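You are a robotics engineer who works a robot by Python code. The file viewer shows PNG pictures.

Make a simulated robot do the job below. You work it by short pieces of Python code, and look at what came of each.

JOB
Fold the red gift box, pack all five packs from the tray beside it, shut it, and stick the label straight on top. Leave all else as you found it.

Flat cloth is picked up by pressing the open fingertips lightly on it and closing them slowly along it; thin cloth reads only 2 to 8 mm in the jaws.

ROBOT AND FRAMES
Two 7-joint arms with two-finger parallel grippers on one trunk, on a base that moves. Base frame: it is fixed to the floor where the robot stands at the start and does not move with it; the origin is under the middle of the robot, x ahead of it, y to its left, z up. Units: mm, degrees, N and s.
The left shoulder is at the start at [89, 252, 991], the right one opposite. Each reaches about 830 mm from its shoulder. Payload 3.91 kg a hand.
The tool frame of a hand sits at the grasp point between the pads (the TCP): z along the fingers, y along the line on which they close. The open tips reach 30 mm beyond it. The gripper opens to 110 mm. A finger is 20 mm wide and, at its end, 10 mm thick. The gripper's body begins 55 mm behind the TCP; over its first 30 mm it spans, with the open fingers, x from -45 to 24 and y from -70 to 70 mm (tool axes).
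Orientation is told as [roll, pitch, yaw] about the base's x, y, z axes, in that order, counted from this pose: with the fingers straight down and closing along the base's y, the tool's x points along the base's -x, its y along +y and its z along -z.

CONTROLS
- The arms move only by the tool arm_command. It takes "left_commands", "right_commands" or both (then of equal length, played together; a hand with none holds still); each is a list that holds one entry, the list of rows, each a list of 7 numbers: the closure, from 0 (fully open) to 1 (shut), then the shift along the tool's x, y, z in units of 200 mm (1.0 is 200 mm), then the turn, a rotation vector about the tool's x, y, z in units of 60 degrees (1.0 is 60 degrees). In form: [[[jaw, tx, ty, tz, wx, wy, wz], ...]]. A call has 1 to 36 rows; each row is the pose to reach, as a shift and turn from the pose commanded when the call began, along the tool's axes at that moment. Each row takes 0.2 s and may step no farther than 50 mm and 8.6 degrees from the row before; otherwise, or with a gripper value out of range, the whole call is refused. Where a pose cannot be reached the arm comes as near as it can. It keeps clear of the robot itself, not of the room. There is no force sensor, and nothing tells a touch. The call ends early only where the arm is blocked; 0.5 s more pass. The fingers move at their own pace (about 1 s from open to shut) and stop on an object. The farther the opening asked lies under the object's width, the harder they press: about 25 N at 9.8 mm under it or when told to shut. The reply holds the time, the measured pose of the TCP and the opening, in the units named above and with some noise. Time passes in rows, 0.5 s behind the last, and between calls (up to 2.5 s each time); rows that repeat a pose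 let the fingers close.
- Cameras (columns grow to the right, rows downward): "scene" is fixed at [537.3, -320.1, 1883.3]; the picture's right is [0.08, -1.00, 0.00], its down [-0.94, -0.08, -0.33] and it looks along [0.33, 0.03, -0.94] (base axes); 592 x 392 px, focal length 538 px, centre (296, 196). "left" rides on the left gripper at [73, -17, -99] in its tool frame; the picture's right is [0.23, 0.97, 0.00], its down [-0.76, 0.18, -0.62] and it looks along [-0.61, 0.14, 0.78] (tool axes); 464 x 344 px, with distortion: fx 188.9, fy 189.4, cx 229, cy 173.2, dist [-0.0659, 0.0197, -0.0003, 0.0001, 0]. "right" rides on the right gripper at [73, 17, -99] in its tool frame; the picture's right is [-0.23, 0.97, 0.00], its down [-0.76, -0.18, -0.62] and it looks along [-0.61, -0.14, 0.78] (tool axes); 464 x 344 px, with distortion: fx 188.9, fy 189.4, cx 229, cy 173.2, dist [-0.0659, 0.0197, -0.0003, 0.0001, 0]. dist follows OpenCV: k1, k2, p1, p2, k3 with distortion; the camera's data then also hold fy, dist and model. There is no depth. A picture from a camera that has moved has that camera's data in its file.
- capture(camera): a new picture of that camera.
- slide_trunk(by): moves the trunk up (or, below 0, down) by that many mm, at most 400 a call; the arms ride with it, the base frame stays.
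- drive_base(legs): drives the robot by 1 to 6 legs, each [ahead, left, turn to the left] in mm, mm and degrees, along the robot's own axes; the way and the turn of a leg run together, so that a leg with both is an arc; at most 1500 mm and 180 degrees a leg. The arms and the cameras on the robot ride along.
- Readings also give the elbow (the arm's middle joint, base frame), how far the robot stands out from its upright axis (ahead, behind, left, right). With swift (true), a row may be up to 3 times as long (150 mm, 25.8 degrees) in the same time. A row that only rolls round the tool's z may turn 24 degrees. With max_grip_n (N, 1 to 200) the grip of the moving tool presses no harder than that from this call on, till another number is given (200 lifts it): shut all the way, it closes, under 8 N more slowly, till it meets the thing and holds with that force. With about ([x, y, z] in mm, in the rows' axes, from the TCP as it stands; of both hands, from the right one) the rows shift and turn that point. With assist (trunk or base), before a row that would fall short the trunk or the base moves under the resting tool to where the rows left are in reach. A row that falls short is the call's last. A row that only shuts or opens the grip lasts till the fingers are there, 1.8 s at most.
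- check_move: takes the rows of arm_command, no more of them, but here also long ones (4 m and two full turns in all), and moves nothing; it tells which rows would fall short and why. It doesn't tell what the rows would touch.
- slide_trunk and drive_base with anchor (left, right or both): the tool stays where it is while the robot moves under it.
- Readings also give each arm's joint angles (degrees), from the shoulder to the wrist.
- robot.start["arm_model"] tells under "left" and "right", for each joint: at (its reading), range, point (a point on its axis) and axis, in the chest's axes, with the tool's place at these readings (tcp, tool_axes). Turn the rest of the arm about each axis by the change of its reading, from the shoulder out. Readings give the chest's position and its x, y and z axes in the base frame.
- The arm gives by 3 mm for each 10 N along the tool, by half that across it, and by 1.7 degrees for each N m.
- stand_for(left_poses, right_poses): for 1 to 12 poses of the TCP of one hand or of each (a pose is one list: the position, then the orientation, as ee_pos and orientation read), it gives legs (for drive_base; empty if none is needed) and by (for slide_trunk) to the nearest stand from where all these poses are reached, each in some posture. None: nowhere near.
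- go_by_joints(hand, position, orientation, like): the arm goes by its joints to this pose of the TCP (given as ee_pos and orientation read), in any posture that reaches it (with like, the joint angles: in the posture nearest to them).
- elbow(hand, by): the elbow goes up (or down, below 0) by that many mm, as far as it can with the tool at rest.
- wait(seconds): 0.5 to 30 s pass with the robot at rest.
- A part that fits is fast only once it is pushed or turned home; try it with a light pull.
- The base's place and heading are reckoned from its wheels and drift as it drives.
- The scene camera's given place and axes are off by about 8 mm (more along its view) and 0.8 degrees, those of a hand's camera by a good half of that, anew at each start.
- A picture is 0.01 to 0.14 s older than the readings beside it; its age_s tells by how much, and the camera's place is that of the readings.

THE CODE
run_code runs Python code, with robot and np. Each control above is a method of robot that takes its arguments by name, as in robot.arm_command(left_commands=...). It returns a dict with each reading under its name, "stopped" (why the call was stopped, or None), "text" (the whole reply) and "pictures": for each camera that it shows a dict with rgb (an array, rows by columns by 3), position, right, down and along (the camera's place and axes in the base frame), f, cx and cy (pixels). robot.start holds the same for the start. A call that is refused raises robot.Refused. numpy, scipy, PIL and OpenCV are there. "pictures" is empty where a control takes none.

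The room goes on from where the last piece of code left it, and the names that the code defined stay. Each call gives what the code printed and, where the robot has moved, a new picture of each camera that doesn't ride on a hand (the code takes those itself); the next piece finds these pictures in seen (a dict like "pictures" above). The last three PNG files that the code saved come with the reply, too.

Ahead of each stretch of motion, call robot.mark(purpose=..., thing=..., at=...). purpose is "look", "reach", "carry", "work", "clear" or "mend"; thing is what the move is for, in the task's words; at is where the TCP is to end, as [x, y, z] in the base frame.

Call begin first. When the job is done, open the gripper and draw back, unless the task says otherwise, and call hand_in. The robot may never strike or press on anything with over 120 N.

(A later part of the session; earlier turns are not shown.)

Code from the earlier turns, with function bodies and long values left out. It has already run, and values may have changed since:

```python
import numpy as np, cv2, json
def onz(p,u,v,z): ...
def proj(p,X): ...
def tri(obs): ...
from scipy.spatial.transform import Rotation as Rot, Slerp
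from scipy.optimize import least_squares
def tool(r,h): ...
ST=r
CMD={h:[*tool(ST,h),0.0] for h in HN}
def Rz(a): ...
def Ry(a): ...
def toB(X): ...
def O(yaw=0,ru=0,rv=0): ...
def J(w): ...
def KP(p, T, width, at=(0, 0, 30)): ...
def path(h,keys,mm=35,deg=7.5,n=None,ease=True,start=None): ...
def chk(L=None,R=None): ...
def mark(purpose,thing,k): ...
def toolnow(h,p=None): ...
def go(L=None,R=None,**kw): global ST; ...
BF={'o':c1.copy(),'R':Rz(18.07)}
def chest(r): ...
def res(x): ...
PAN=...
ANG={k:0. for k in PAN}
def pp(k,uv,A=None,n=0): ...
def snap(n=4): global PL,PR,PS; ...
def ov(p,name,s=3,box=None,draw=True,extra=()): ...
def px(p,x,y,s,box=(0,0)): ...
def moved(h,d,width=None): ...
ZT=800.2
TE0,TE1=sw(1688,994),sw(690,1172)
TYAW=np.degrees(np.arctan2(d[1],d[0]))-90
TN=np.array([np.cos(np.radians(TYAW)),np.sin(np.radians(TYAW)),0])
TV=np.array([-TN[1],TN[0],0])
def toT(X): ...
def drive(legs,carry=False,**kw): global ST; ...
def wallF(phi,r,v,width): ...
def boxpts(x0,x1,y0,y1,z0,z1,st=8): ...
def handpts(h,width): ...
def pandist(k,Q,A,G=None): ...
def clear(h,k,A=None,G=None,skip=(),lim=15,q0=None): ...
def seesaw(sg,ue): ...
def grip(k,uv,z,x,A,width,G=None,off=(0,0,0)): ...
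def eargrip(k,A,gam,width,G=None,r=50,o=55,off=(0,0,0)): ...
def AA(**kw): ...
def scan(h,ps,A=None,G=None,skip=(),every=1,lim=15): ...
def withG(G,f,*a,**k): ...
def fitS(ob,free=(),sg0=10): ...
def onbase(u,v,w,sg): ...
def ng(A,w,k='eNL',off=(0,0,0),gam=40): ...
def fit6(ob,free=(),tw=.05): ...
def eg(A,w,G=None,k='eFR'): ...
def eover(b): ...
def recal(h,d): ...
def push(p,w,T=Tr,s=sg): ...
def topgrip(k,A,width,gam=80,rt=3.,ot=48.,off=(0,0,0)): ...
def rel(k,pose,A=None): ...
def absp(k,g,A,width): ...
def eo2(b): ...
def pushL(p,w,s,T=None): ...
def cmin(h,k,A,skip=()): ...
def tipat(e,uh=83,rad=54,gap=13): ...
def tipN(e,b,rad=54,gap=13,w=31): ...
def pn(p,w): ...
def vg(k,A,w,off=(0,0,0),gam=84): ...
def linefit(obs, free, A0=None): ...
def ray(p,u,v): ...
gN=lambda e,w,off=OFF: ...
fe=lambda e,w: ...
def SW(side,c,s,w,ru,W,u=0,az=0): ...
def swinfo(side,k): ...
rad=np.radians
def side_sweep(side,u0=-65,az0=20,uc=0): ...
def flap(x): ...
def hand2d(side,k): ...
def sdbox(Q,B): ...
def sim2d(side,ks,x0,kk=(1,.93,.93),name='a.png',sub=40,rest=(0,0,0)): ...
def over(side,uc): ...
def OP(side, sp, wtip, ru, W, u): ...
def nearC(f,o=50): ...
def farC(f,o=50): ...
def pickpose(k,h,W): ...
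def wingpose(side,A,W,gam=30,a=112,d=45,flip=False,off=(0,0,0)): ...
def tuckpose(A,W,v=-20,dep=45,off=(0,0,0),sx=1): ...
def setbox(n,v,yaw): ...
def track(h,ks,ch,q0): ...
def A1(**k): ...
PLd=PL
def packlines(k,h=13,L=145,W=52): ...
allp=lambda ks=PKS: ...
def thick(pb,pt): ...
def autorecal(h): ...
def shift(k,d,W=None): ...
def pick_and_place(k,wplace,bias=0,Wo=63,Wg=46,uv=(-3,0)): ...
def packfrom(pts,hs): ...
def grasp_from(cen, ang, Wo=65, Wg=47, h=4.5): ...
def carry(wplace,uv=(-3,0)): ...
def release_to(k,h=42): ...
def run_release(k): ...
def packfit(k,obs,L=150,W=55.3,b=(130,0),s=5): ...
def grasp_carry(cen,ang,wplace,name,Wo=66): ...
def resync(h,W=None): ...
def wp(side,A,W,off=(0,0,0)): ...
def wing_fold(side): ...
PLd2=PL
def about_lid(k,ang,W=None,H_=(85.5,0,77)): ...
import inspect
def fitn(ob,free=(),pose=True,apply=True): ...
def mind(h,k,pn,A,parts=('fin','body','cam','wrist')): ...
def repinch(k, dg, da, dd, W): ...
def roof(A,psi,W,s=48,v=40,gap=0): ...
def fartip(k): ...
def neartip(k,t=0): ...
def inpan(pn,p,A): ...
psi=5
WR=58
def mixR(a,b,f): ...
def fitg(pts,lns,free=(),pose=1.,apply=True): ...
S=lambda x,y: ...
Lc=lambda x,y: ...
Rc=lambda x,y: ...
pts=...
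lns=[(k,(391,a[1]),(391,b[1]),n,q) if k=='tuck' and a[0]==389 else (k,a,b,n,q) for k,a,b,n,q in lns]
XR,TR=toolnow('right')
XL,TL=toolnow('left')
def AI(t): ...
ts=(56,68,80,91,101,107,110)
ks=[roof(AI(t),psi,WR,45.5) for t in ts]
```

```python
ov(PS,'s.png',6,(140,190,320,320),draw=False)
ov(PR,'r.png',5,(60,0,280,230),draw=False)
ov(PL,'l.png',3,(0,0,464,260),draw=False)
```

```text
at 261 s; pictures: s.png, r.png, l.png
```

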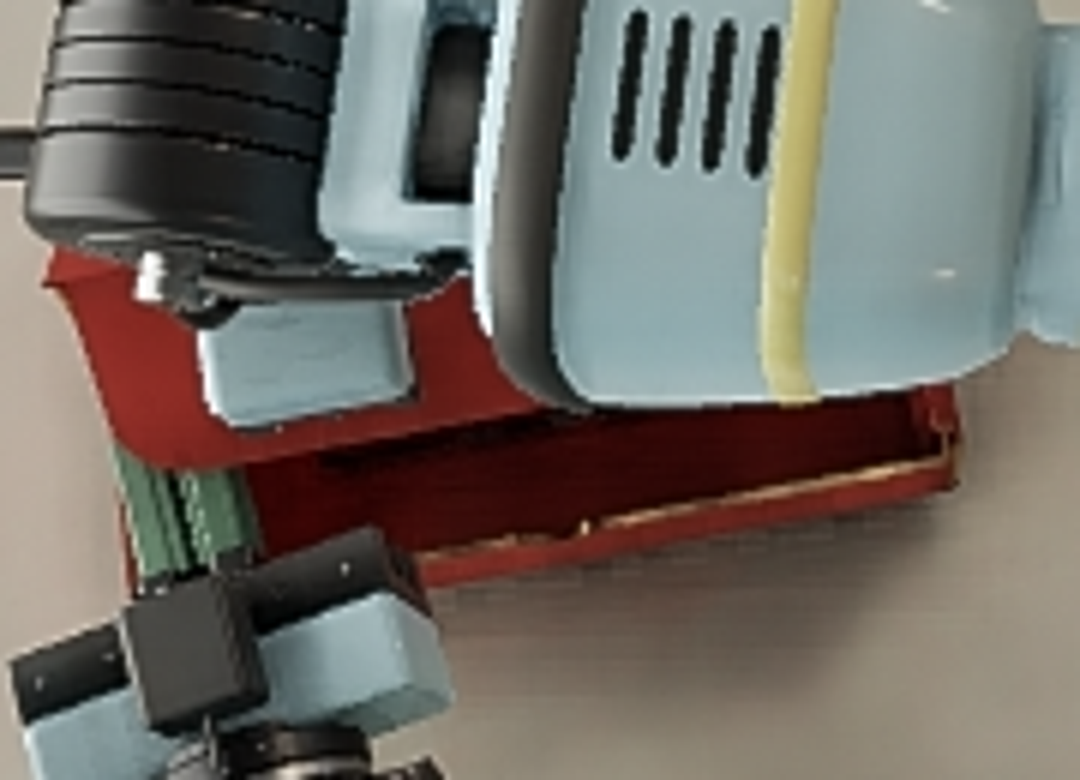

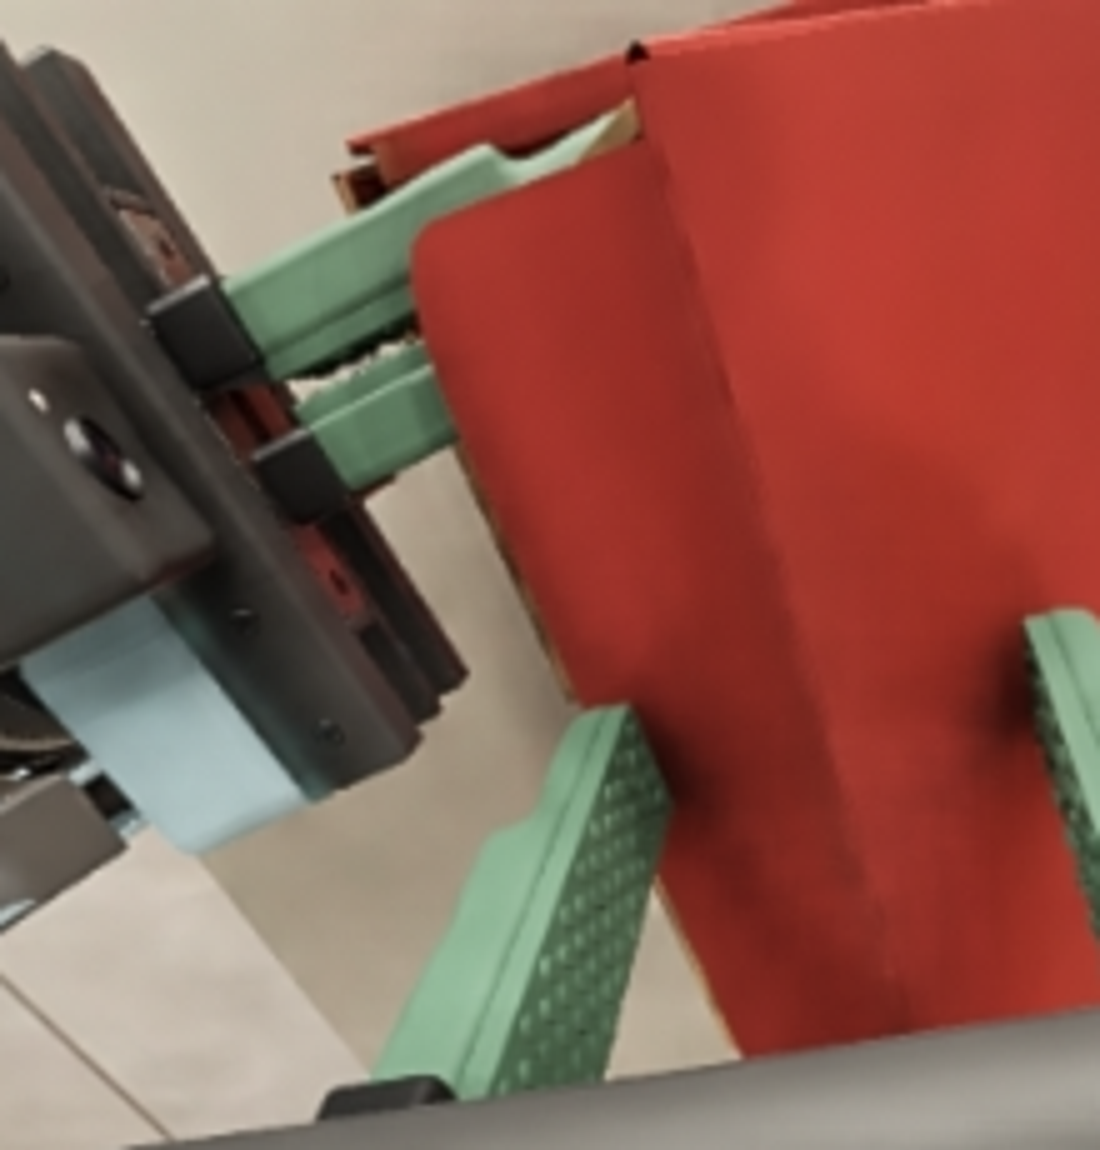

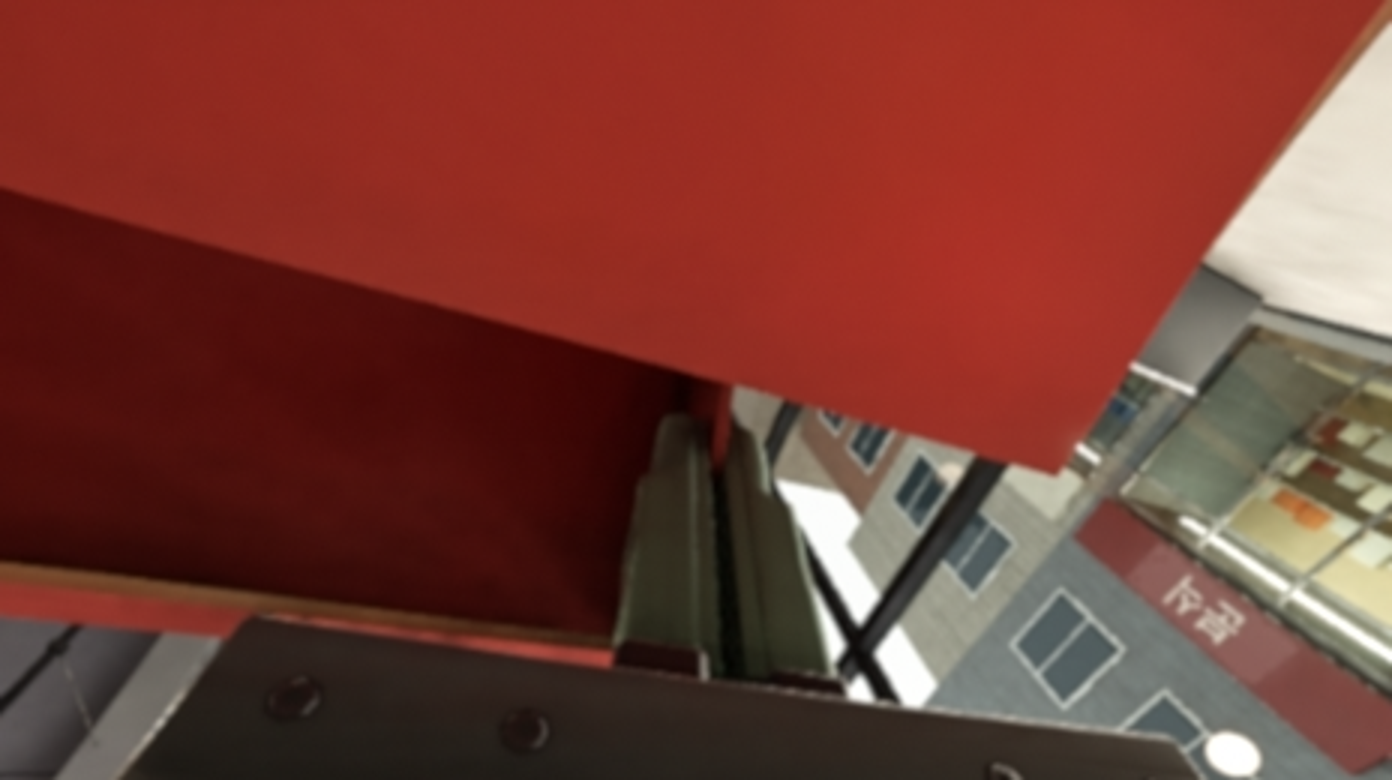

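```python
S=lambda x,y:px(PS,x,y,6,(140,190));Lc=lambda x,y:px(PL,x,y,3);Rc=lambda x,y:px(PR,x,y,5,(60,0))
pts=[('lid',(319,117.5),-2,Rc(637,45)),('lid',(319,117.5),-2,S(43,285)),('swL',(-81.5,208),-2,Rc(348,143)),('front',(-160,124.3),-3,Rc(335,178)),('swR',(-81.5,-208),-2,S(960,435)),('front',(-160,124.3),-3,Lc(1058,473))]
lns=[('lid',(319,-100),(319,100),-2,Rc(*p)) for p in((905,1010),(745,430))]+[('lid',(161,-100),(161,100),-3,px(PR,*p,3,(60,0))) for p in((744,10),(738,480))]+[('tuck',(391,-100),(391,100),-3,Rc(*p)) for p in((462,440),(580,700),(745,1055))]+[('front',(-160,-100),(-160,100),-1.5,S(*p)) for p in((430,556),(930,460))]+[('tuck',(391,-100),(391,100),-3,S(*p)) for p in((220,470),(530,412))]+[('front',(-160,-100),(-160,100),-3,Lc(0,187))]+[('tuck',(391,-100),(391,100),-1.5,Lc(*p)) for p in((0,572),(600,640))]
fitg(pts,lns,('front','back','lid','tuck'))
XR,TR=toolnow('right');kk=[XR,TR,J(58.5)]
print(inpan('tuck',neartip(kk),ANG)-[319,0,0],inpan('lid',fartip(kk),ANG)-[161,0,0])
H=pp('lid',(161,0));print(H,pp('lid',(319,0)),np.linalg.norm(pp('tuck',(391,0),None,-3)-H),np.linalg.norm(pp('front',(-160,0))-H),pp('front',(-160,0)))
ov(PR,'r.png',5,(60,0,280,230));ov(PS,'s.png',6,(140,190,320,320))
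```

```text
moved [2.  1.5 0. ] turn 0.0 {'front': np.float64(87.4), 'back': np.float64(92.4), 'lid': np.float64(36.0), 'tuck': np.float64(108.1)} res [-0.2  0.1 -0.2 -0.6  0.1 -1.1 -0.2  0.2  1.7  0.2 -0.5  2.5  0.4  0.4 -1.3 -0.6 -1.1 -0.6  0.4 -0.2  0.3 -1.4 -1.2  1.2 -0.1 -2. ]
[47.3 38.4 -2.7] [113.5  38.6  -3. ]
[78.2  0.  79.4] [-19.8   0.  203.4] 154.82753361710738 163.21297257045478 [-85.    0.   78.4]
at 261 s; pictures: r.png, s.png
```

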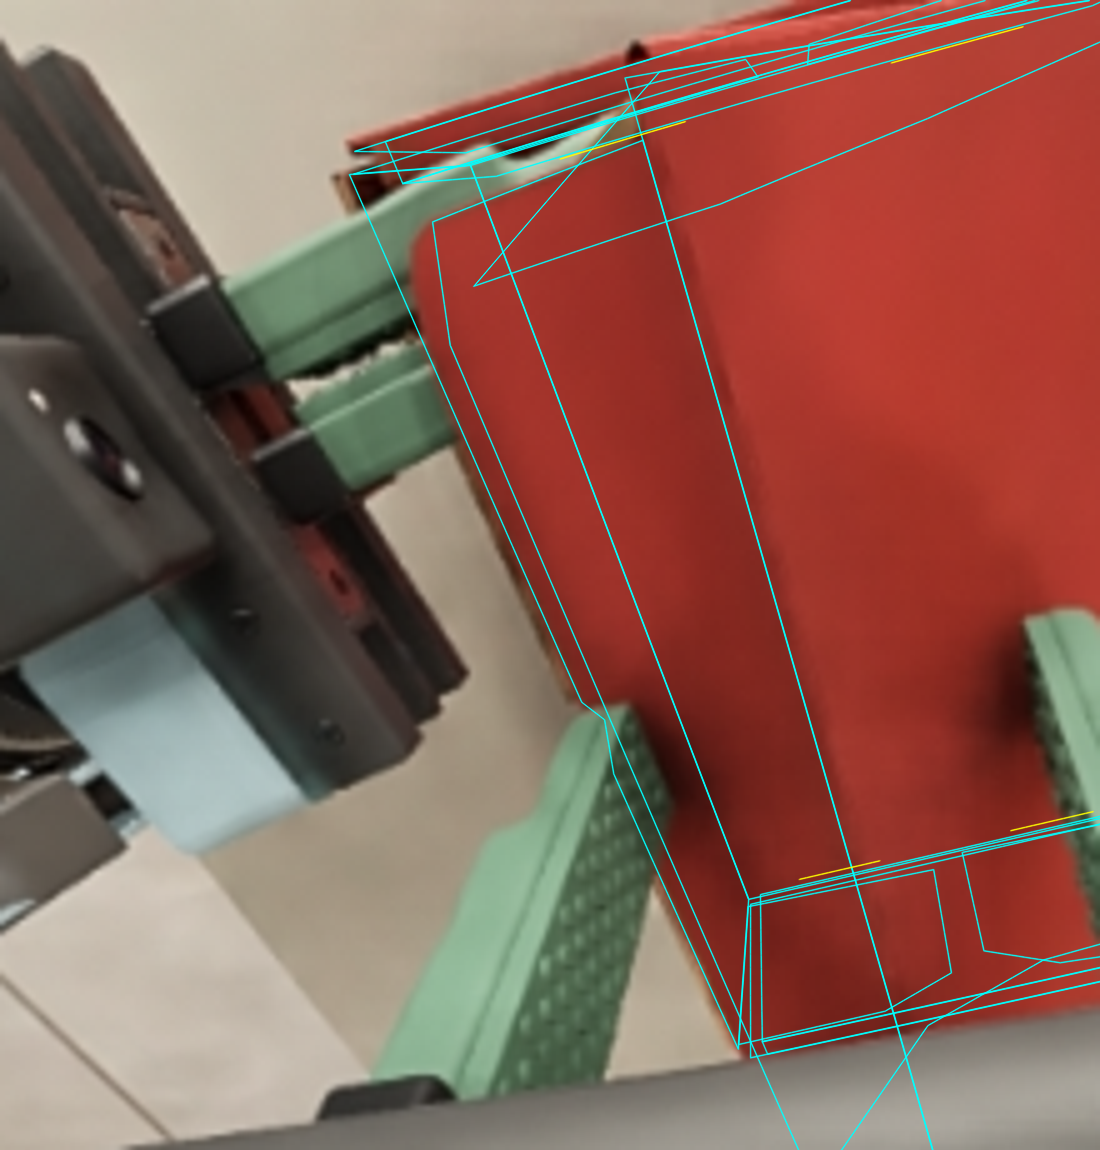

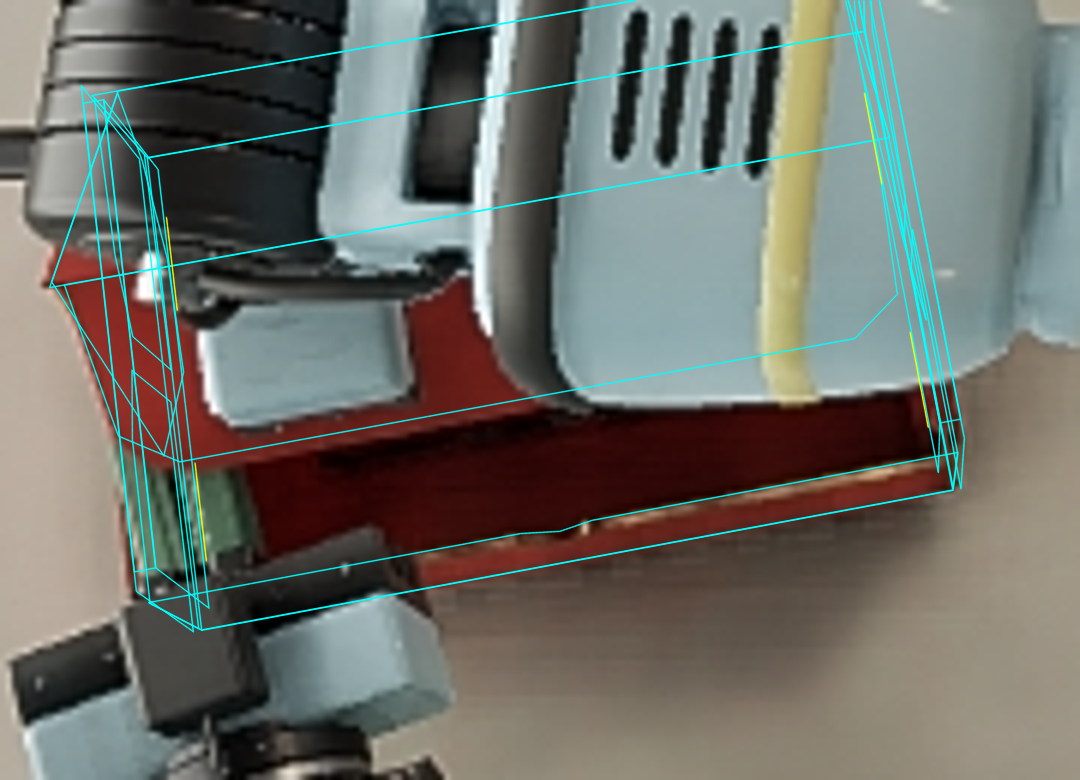

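```python
ov(PLd,'a.png',8,(280,150,400,240),draw=False)
ov(PLd2,'b.png',8,(280,150,400,240),draw=False)
ov(PS,'s.png',10,(0,110,60,220),draw=False)
for p in (PLd,PLd2): print(toT(p['position']),np.array(p['along']).round(2))
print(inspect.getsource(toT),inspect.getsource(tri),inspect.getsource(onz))
```

```text
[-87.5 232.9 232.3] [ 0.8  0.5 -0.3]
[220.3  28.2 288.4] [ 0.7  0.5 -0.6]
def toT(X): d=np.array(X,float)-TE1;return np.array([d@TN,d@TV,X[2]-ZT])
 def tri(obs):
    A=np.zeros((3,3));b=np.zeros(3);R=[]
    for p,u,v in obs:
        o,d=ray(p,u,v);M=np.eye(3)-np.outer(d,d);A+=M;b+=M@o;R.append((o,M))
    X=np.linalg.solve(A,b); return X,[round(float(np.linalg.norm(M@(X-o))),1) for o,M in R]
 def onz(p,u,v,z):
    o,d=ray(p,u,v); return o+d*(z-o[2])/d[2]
at 261 s; pictures: a.png, b.png, s.png
```

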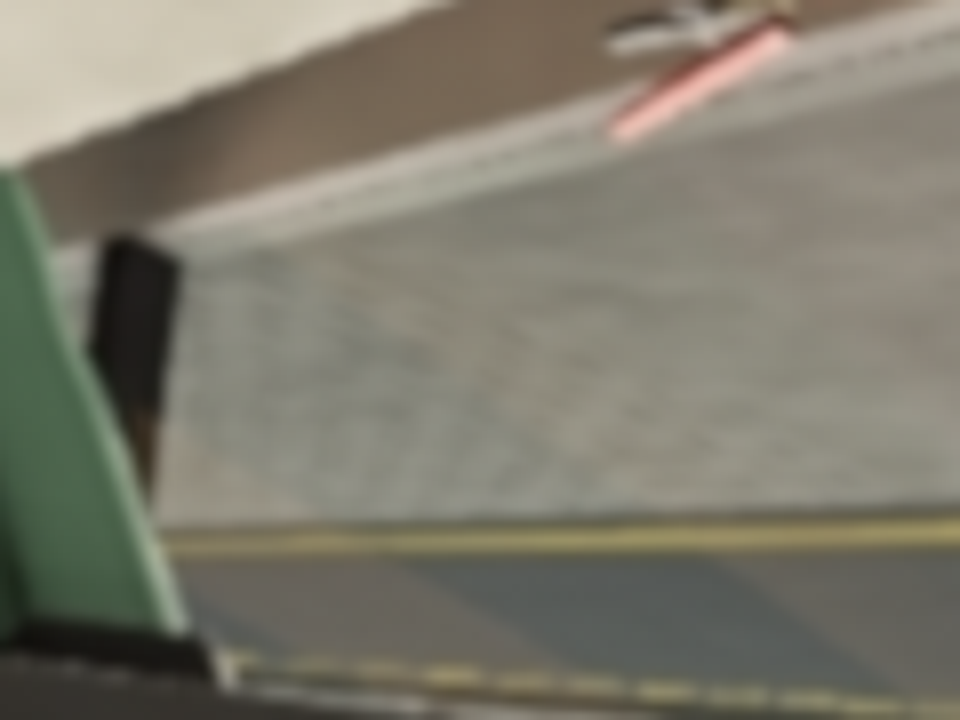

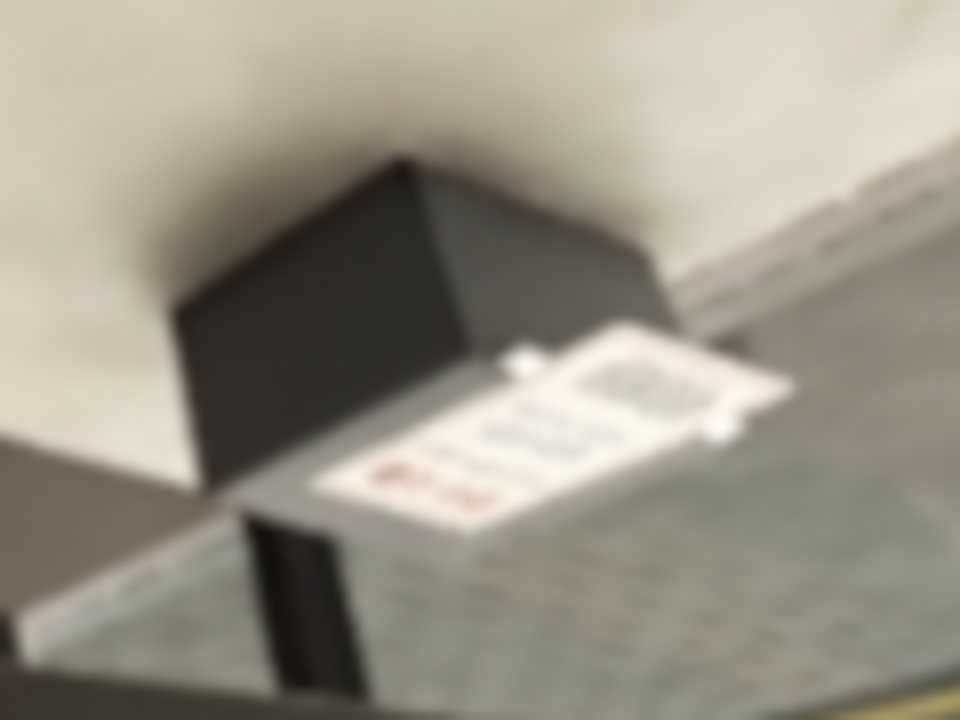

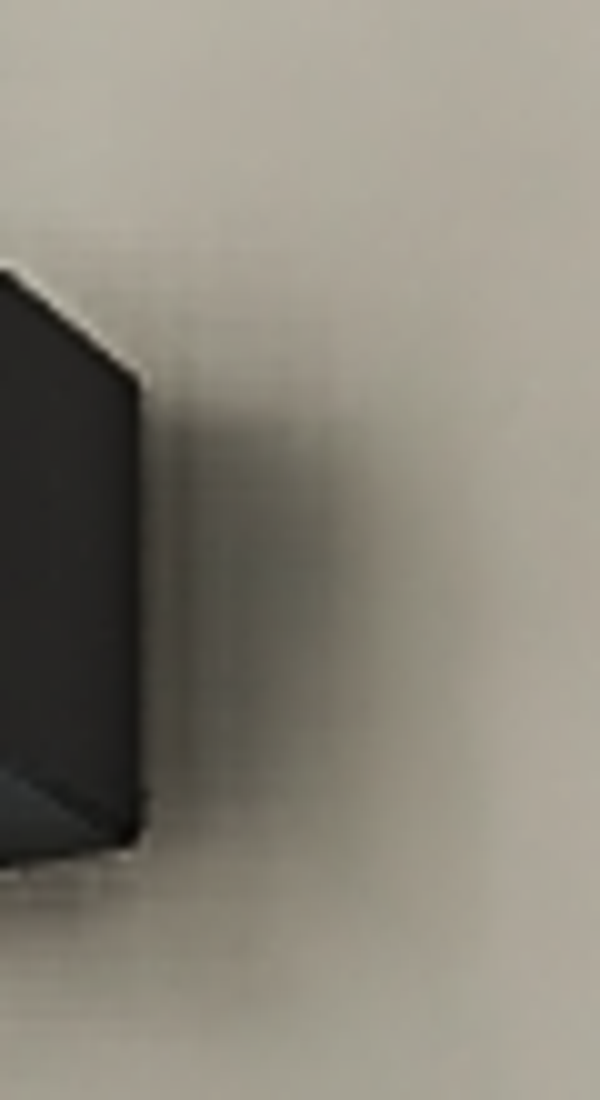

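```python
ov(PLd,'a.png',2,draw=False)
b=lambda x,y:px(PLd2,x,y,8,(280,150))
s=lambda x,y:px(PS,x,y,10,(0,110))
for nm,q in (('sc near',s(145,845)),('sc far',s(145,382)),('b nr',b(403,157)),('b fr',b(175,318)),('b nl',b(648,255))): print(nm,toT(onz(*q,ZT)).round(1))
def onvert(q,X):
    o,d=ray(*q);t=((X-o)[:2]@d[:2])/(d[:2]@d[:2]);return o+t*d
print(toT(onvert(b(472,357),onz(*b(403,157),ZT))),toT(onvert(b(205,490),onz(*b(175,318),ZT))))
for hz in (70,75,80):
    print(hz,[toT(onz(*b(*p),ZT+hz))[:2].round() for p in ((622,320),(797,385),(470,532),(310,485),(520,362),(722,425),(472,357),(205,495))])
```

```text
sc near [454.9 392.1   0. ]
sc far [561.1 392.1   0. ]
b nr [458.8 395.    0. ]
b fr [566.  398.7   0. ]
b nl [459.4 511.2   0. ]
[457.9 395.5  71.1] [566.9 397.8  67.2]
70 [array([426., 417.]), array([426., 494.]), array([545., 498.]), array([543., 420.]), array([455., 412.]), array([452., 499.]), array([459., 397.]), array([565., 396.])]
75 [array([421., 408.]), array([421., 484.]), array([537., 487.]), array([536., 411.]), array([449., 403.]), array([447., 488.]), array([454., 389.]), array([558., 387.])]
80 [array([416., 399.]), array([417., 473.]), array([530., 476.]), array([528., 403.]), array([444., 394.]), array([442., 477.]), array([448., 380.]), array([550., 379.])]
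at 261 s; pictures: a.png
```

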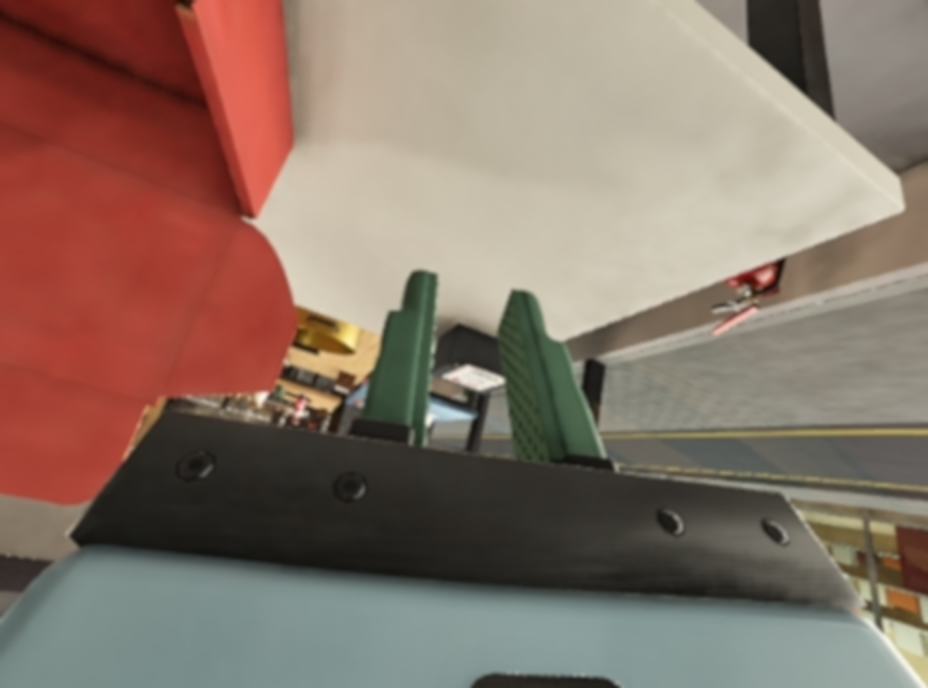

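```python
def Tp(n,v,z): return TE1+TN*n+TV*v+np.array([0,0,ZT+z-TE1[2]])
def HO(yaw,pitch,side):
    # fingers point along base yaw, pitched down; side=+1: camera on the left
    z=Rz(yaw)@np.array([np.cos(rad(pitch)),0,-np.sin(rad(pitch))]);x=Rz(yaw)@np.array([0,side,0.]);return np.c_[x,np.cross(z,x),z]
def KW(X,T,W,at=(0,0,30)): return [np.array(X,float)-T@np.array(at,float),T,J(W)]
BY=np.degrees(np.arctan2(BF['R'][1,0],BF['R'][0,0]));print(BY,toT(Tp(445,453,70)),toB(Tp(445,453,70)),robot.start['arm_model']['left']['range'])
for side in (1,-1):
    ks=[CMD['left'],moved('left',(-70,0,0)),KP((-110,200,150),mixR(CMD['left'][1],HO(TYAW,10,side),.3),30),KW(Tp(340,440,110),HO(TYAW,10,side),40),KW(Tp(445,453,80),HO(TYAW,10,side),40),KW(Tp(380,400,150),HO(TYAW,10,side),2),KP((-45,0,130),HO(BY,10,side),2),KP((-45,0,99),HO(BY,10,side),2),KP((-110,0,110),HO(BY,10,side),2)]
    q=np.array(ST['left_joint angles'],float)
    print('side',side,(BF['R'].T@HO(BY,10,side)[:,1]).round(2))
    for a,b_ in zip(ks[:-1],ks[1:]):
        r=track('left',[a,b_],chest(ST),q);q=r[3];print(r[0],r[1],r[3])
    chk(L=ks[1:])
```

```text
15.007975052236473 [445. 453.  70.] [177.9 486.4  67. ] [[-66.0, 170.0], [-23.0, 147.0], [-147.0, 147.0], [2.0, 144.0], [-164.0, 164.0], [-115.0, 115.0], [-172.0, 172.0]]
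side 1 [0.2 0.  1. ]
0.0 13 [ 38  13 -54 131 -56 -75  59]
14.7 0 [ 36  34 -45 144 -41 -73  34]
14.6 0 [ 65  69 -51  98 -18 -19   3]
0.0 46 [ 79  51 -58  67 -16  -6  -5]
0.0 47 [ 83  65 -65  97  -4 -25  -7]
0.0 19 [ 63   7 -69 118 -38 -88 -30]
0.0 26 [ 49   3 -60 115 -46 -76 -36]
0.0 19 [ 39   2 -62 125 -55 -77 -42]
CHECK left hand would fall short: row 2 (row 2: joint 4 at its end (1 is at the shoulder); short by 16.0 mm and 4.0 degrees; another posture of the arm reaches the last pose; with assist the robot looks for a place from which the rows are in reach)
side -1 [-0.2 -0.  -1. ]
0.0 13 [ 38  13 -54 131 -56 -75  59]
19.5 0 [ 29  22 -36 144 -39 -71  74]
19.4 0 [ 41  44  -4  98  38 -26  98]
0.0 46 [ 65  38 -22  67  57 -15  77]
0.0 47 [ 51  32  -1  97  33 -38  91]
0.0 18 [ 41  -5 -51 118 -48 -70 131]
0.0 18 [ 37  -5 -50 115 -51 -64 134]
0.0 18 [ 29  -4 -56 125 -58 -68 131]
CHECK left hand would fall short: row 2, 3 (row 2: joint 4 at its end (1 is at the shoulder); short by 21.0 mm and 5.0 degrees; another posture of the arm reaches the last pose; with assist the robot looks for a place from which the rows are in reach)
at 261 s; pictures: scene
```

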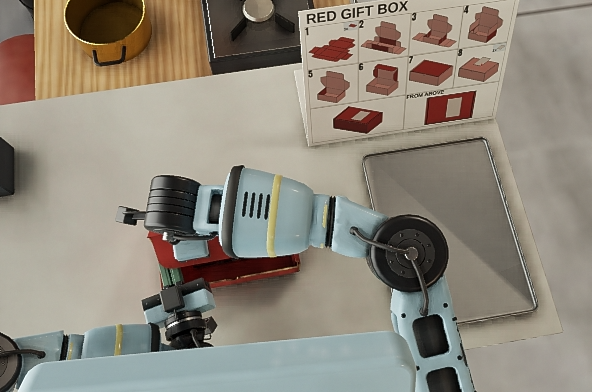

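```python
TLAB=HO(TYAW,10,-1)
l0=[CMD['left'][0],CMD['left'][1],J(20)]
l1=moved('left',(-52,0,-2),24)
l2=KP((-72,150,122),mixR(CMD['left'][1],TLAB,.05),26)
l3=KP((-45,235,135),mixR(CMD['left'][1],TLAB,.3),32)
Lp=[l0]+path('left',[l1,l2,l3],start=l0,mm=32,n=8)
HH=(80,0,79.3);th0=ANG['back']+ANG['lid']-90
angs=[0]*5+[3,9,15,20,22]
Rp=[about_lid(CMD['right'],a,H_=HH) for a in angs]
As=[{**ANG,'lid':ANG['lid']+a,'wL':87} for a in angs]
scan('left',Lp,As,lim=20);chk(Lp,Rp)
```

```text
l 0 {'fin-tuck': 6, 'fin-wL': 0} q[ 72  24 -77 120 -37 -92  84] err0 mg23
l 1 {'fin-tuck': 8, 'fin-wL': 0} q[ 62  22 -68 122 -42 -88  76] err0 mg22
l 2 {'fin-tuck': 12, 'fin-wL': 9} q[ 53  19 -64 126 -48 -85  70] err0 mg18
l 3 {'fin-tuck': 13, 'fin-wL': 17} q[ 47  20 -59 130 -50 -82  68] err0 mg14
l 4 {'fin-wL': 12} q[ 44  23 -54 133 -47 -78  68] err0 mg11
l 5 {} q[ 41  25 -47 135 -43 -74  72] err0 mg9
l 6 {} q[ 39  27 -41 136 -37 -71  76] err0 mg8
l 7 {} q[ 38  29 -35 136 -31 -68  80] err0 mg8
l 8 {} q[ 37  30 -32 136 -28 -66  81] err0 mg8
CHECK every row is in reach
at 261 s; pictures: scene
```

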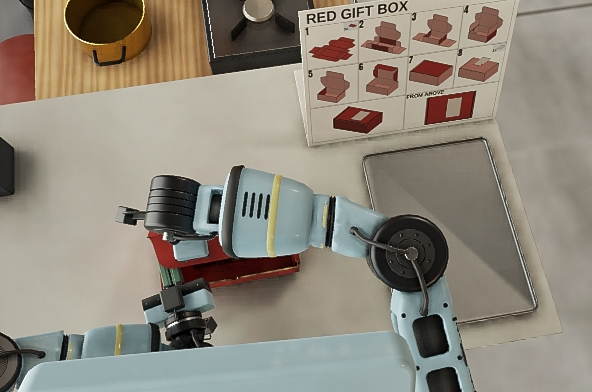

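```python
mark('work','lid of the gift box',Rp[-1])
go(Lp,Rp)
ANG['lid']+=22;ANG['wL']=88;ANG['wR']=88
snap(3)
ov(PS,'s.png',5,(120,170,340,330))
ov(PR,'r.png',3,(60,0,400,250))
ov(PL,'l.png',2)
```

```text
t 264.3 rows 10
left tip [-41.2 236.9 134.2] dev [ 3.8  2.2 -0.8] cam [ 4.2  2.  -1. ] fk [4.4 1.  0.5] ang [-0.2 -0.  -0.5] w 32.0 q [ 104   51 -108  135  -20  -89  135]
right tip [-44.9  40.4 125.6] dev [-1.6  2.  -0.7] cam [ 0.1  2.  -4.3] fk [-0.3  2.1 -0.8] ang [ 0.2 -0.3 -0.3] w 59.0 q [ 135    9 -106  103 -105   77   11]
at 264 s; pictures: scene, s.png, r.png, l.png
```

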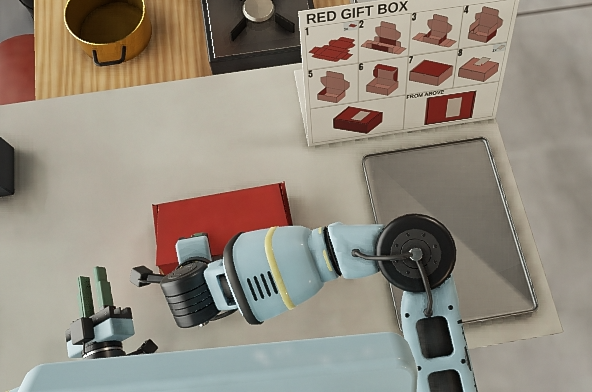

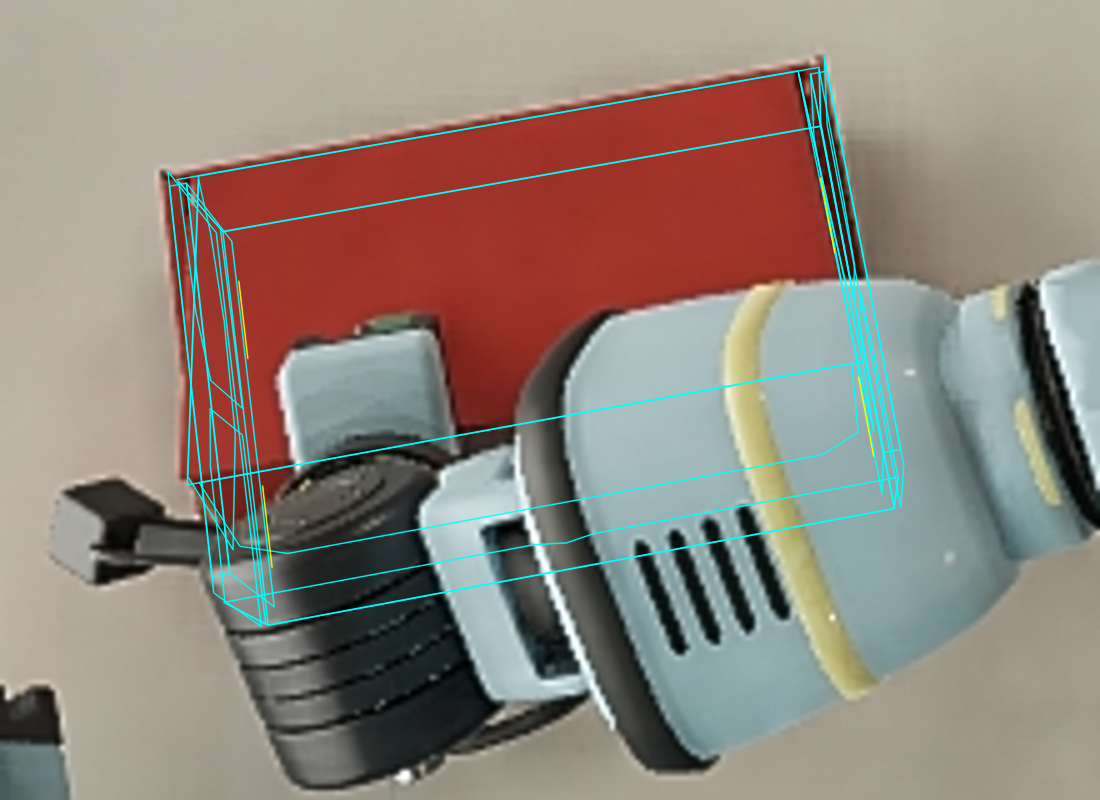

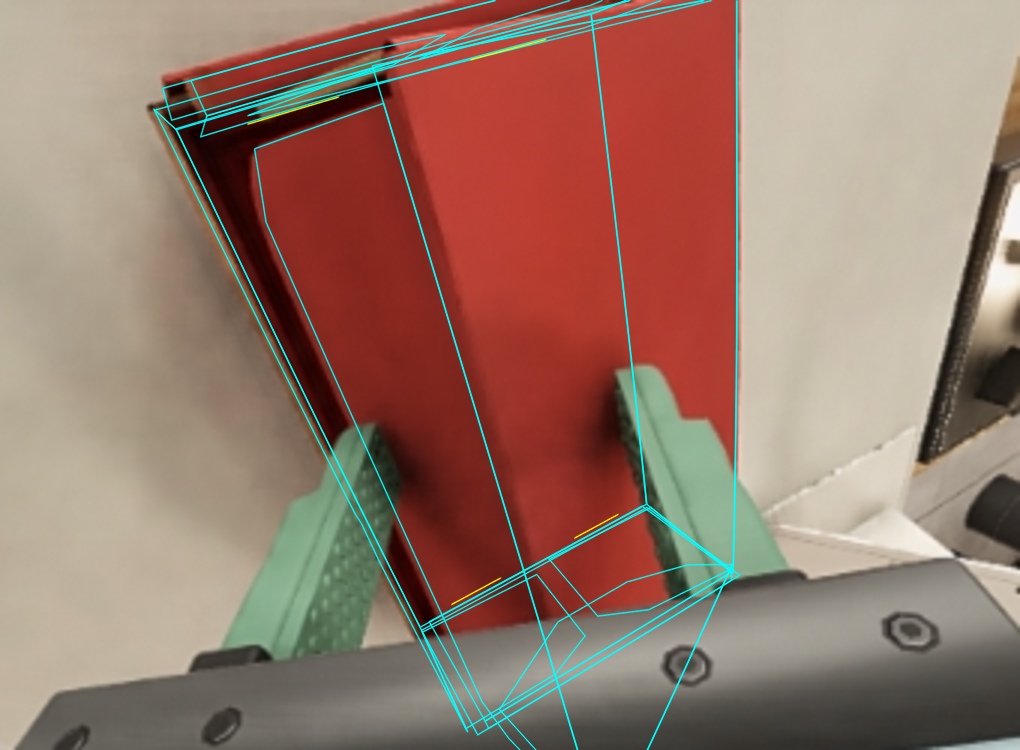

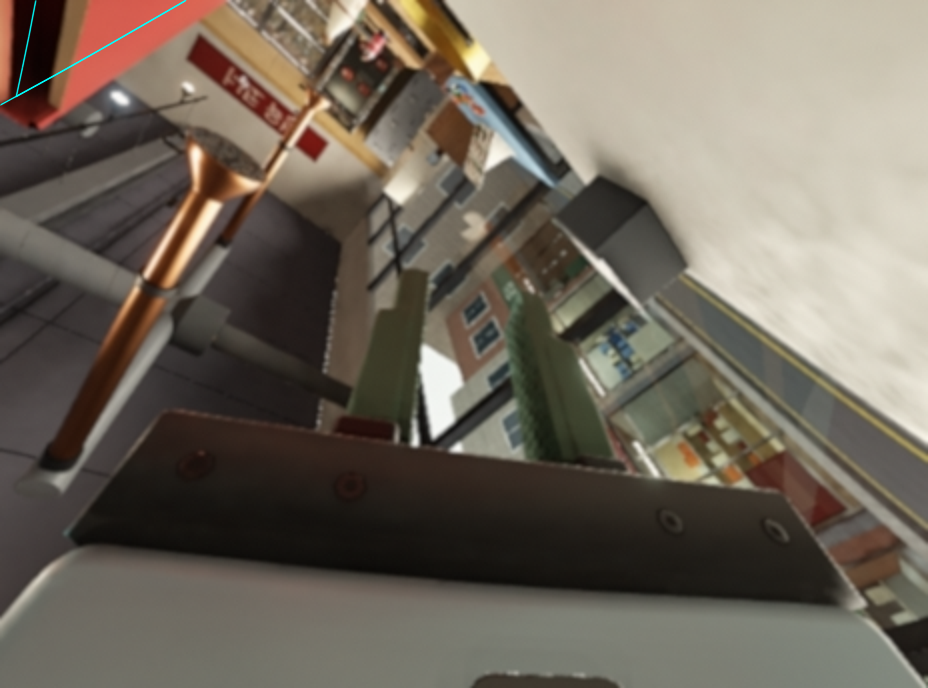

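```python
PLd3=PL
S=lambda x,y:px(PS,x,y,5,(120,170));Rc=lambda x,y:px(PR,x,y,3,(60,0))
pts=[('lid',(319,117.5),-2,Rc(389,42)),('lid',(319,117.5),-2,S(180,477)),('swL',(-81.5,208),-2,Rc(163,78)),('front',(-160,124.3),-3,Rc(148,106)),('swR',(81.5,-208),-2,S(826,57)),('swL',(81.5,208),-2,S(162,172))]
lns=[('lid',(319,-100),(319,100),-2,Rc(*p)) for p in((545,600),(450,250))]+[('lid',(161,-100),(161,100),-3,Rc(*p)) for p in((741,10),(735,480))]+[('tuck',(391,-100),(391,100),-3,Rc(*p)) for p in((268,240),(345,420),(440,625))]+[('front',(-160,-100),(-160,100),-1.5,Rc(*p)) for p in((240,290),)]+[('lid',(161,-100),(161,100),-3,S(*p)) for p in((300,150),(700,80))]
fitg(pts,lns,('front','back','lid','tuck'))
XR,TR=tool(ST,'right');kk=[XR,TR,J(58.5)]
print(inpan('tuck',neartip(kk),ANG)-[319,0,0],inpan('lid',fartip(kk),ANG)-[161,0,0])
H=pp('lid',(161,0));print(H,pp('lid',(319,0)),pp('tuck',(391,0),None,-3),np.linalg.norm(pp('tuck',(391,0),None,-3)-H),np.linalg.norm(pp('front',(-160,0))-H),pp('front',(-160,0)))
for a in (4,7,9,11):
    k=about_lid(kk,a,H_=H);print(a,neartip(k),neartip(k,10),fartip(k),pp('tuck',(391,0),{**ANG,'lid':ANG['lid']+a},-3))
ov(PR,'r.png',5,(60,0,280,230),draw=False)
```

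```text
moved [ 0.7 -0.2  0. ] turn -0.14 {'front': np.float64(87.9), 'back': np.float64(93.8), 'lid': np.float64(55.4), 'tuck': np.float64(109.7)} res [ 0.4 -0.1 -0.2  0.1 -0.5 -0.9 -0.2  1.6  0.8 -0.5  0.2 -0.6  0.   0.6 -0.7 -1.1  0.6 -0.4 -0.2 -0.8  0.8  1. ]
[49.5 40.7 -2.8] [113.   40.4  -2.1]
[76.2  0.  79.3] [-59.4   0.  160.3] [-76.3   0.   90.2] 152.91443801001517 160.6116487646764 [-84.4   0.   78.4]
4 [-73.6  40.7 101.8] [-82.2  40.7  96.6] [-23.7  40.4 132.2] [-76.7   0.   79.5]
7 [-74.6  40.7  93.9] [-82.9  40.7  88.3] [-26.3  40.4 126.9] [-76.5   0.   71.5]
9 [-75.   40.7  88.7] [-83.1  40.7  82.8] [-27.9  40.4 123.3] [-76.1   0.   66.2]
11 [-75.3  40.7  83.4] [-83.1  40.7  77.2] [-29.4  40.4 119.6] [-75.6   0.   60.9]
at 264 s; pictures: r.png
```

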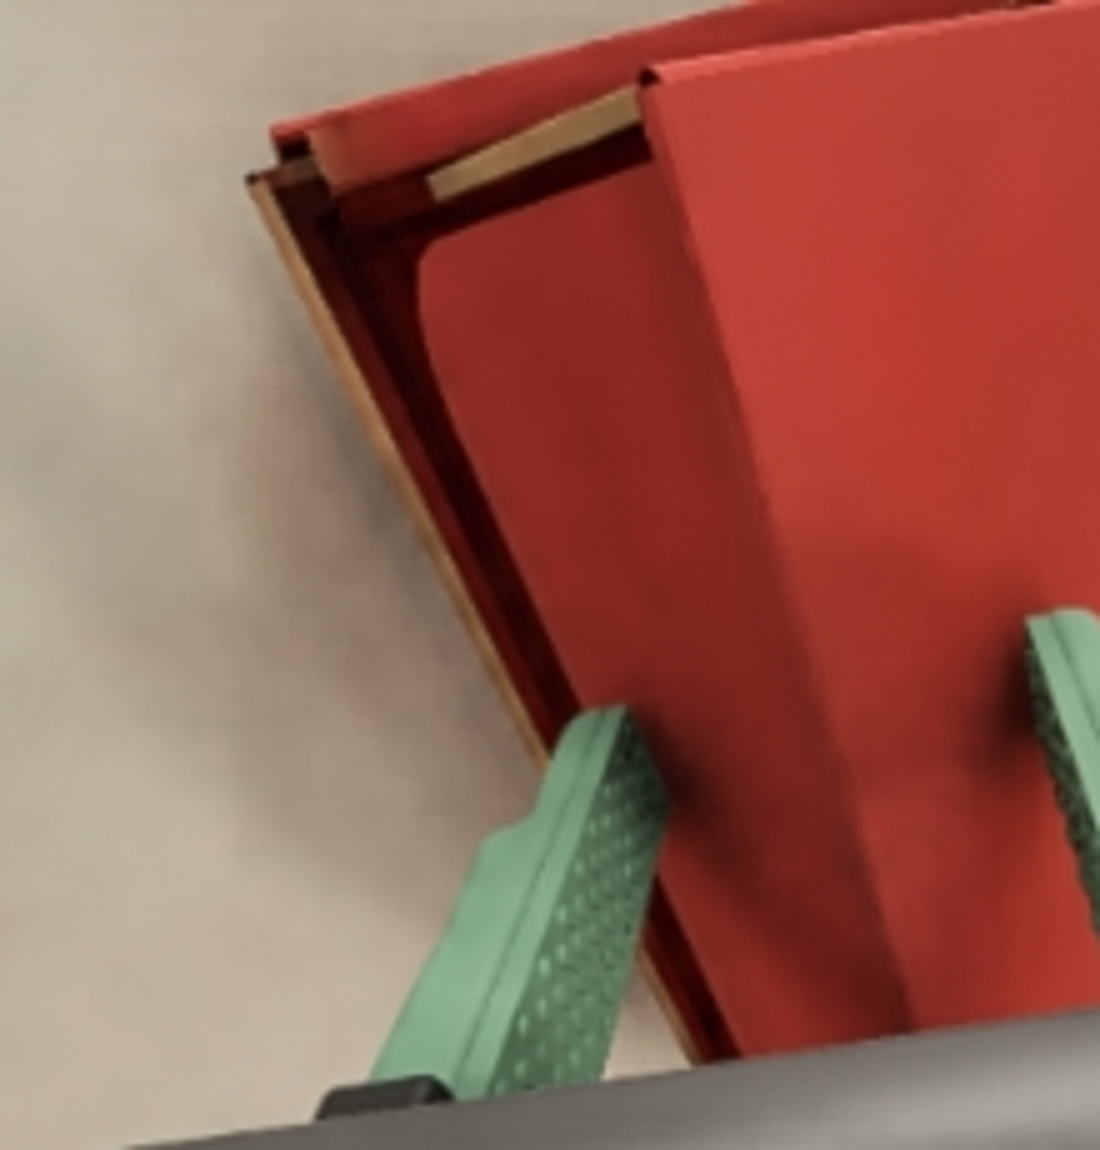

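```python
H=np.array([78,0,79.3]);k=CMD['right']
Rp=[about_lid(k,a,H_=H) for a in (3,7.5)]
f0=fartip(k);ps0=np.degrees(np.arcsin((BF['R'].T@k[1][:,2])[0]));print(f0,ps0)
def farkey(a,ps,W,dw=0):
    f=H+Ry(-a)@(f0-H)+[0,0,dw];return KP(f,O(-90,0,-ps),W,at=(0,W/2,30))
r0=np.hypot(*(f0-H)[[0,2]]);aend=np.degrees(np.arcsin((f0-H)[2]/r0)-np.arcsin((80.5-79.3)/r0));print(aend)
Rp+=[farkey(10.5,28,58),farkey(14,21,67),farkey(19,15,76),farkey(24.5,12,76),farkey(29,11,76),farkey(aend,11,76)]
for k_ in Rp: print(neartip(k_),neartip(k_,10),fartip(k_))
chk(R=Rp)
```

```text
[-18.5  38.6 139.4] 26.999914959006222
31.32350396211196
[-71.7  38.5 105.3] [-80.4  38.5 100.3] [-21.5  38.6 134.3]
[-73.3  38.5  93.5] [-81.5  38.5  87.8] [-25.5  38.6 126.3]
[-79.   38.6  93.6] [-87.8  38.6  88.9] [-27.8  38.6 120.8]
[-92.7  38.6  90.3] [-102.    38.6   86.7] [-30.1  38.6 114.3]
[-106.2   38.6   85.1] [-115.8   38.6   82.5] [-32.8  38.6 104.7]
[-109.    38.6   78.2] [-118.8   38.6   76.1] [-34.7  38.6  94. ]
[-110.1   38.6   70.6] [-119.9   38.6   68.7] [-35.5  38.6  85.1]
[-110.3   38.6   66. ] [-120.1   38.6   64.1] [-35.7  38.6  80.5]
CHECK every row is in reach
at 264 s; pictures: scene
```

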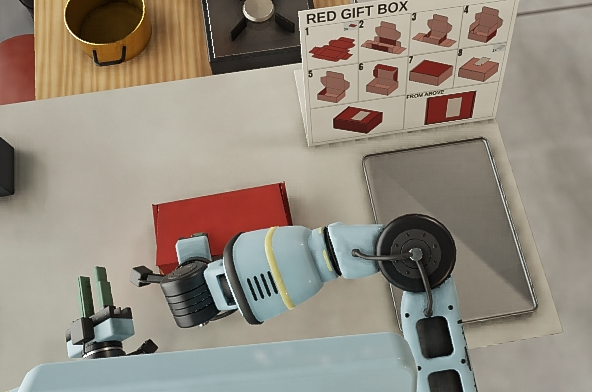

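```python
def lagjaw(ps,j0): return [[p[0],p[1],j] for p,j in zip(ps,[j0]+[q[2] for q in ps[:-1]])]
Rp2=lagjaw(Rp,CMD['right'][2])
mark('work','lid of the gift box',Rp[-1])
go(R=Rp2)
ANG.update(back=92,lid=89,tuck=88)
snap(3)
ov(PS,'s.png',5,(120,170,340,330),draw=False)
ov(PR,'r.png',3,(60,0,400,250),draw=False)
ov(PL,'l.png',5,(0,0,200,120),draw=False)
```

```text
t 266.3 rows 8
left tip [-42.2 237.  134.4] dev [ 4.   2.1 -0.6] cam [ 4.3  2.  -0.9] fk [ 3.9  2.9 -0.9] ang [-0.1 -0.  -0.4] w 32.0 q [ 105   52 -108  136  -20  -90  134]
right tip [-72.1  39.8  72.9] dev [ 0.5  1.1 -0.4] cam [-0.3  0.2 -2. ] fk [ 0.2  2.  -0.5] ang [ 0.  -0.7  0.1] w 76.8 q [ 129    9 -105   97  -94   76    2]
at 266 s; pictures: scene, s.png, r.png, l.png
```

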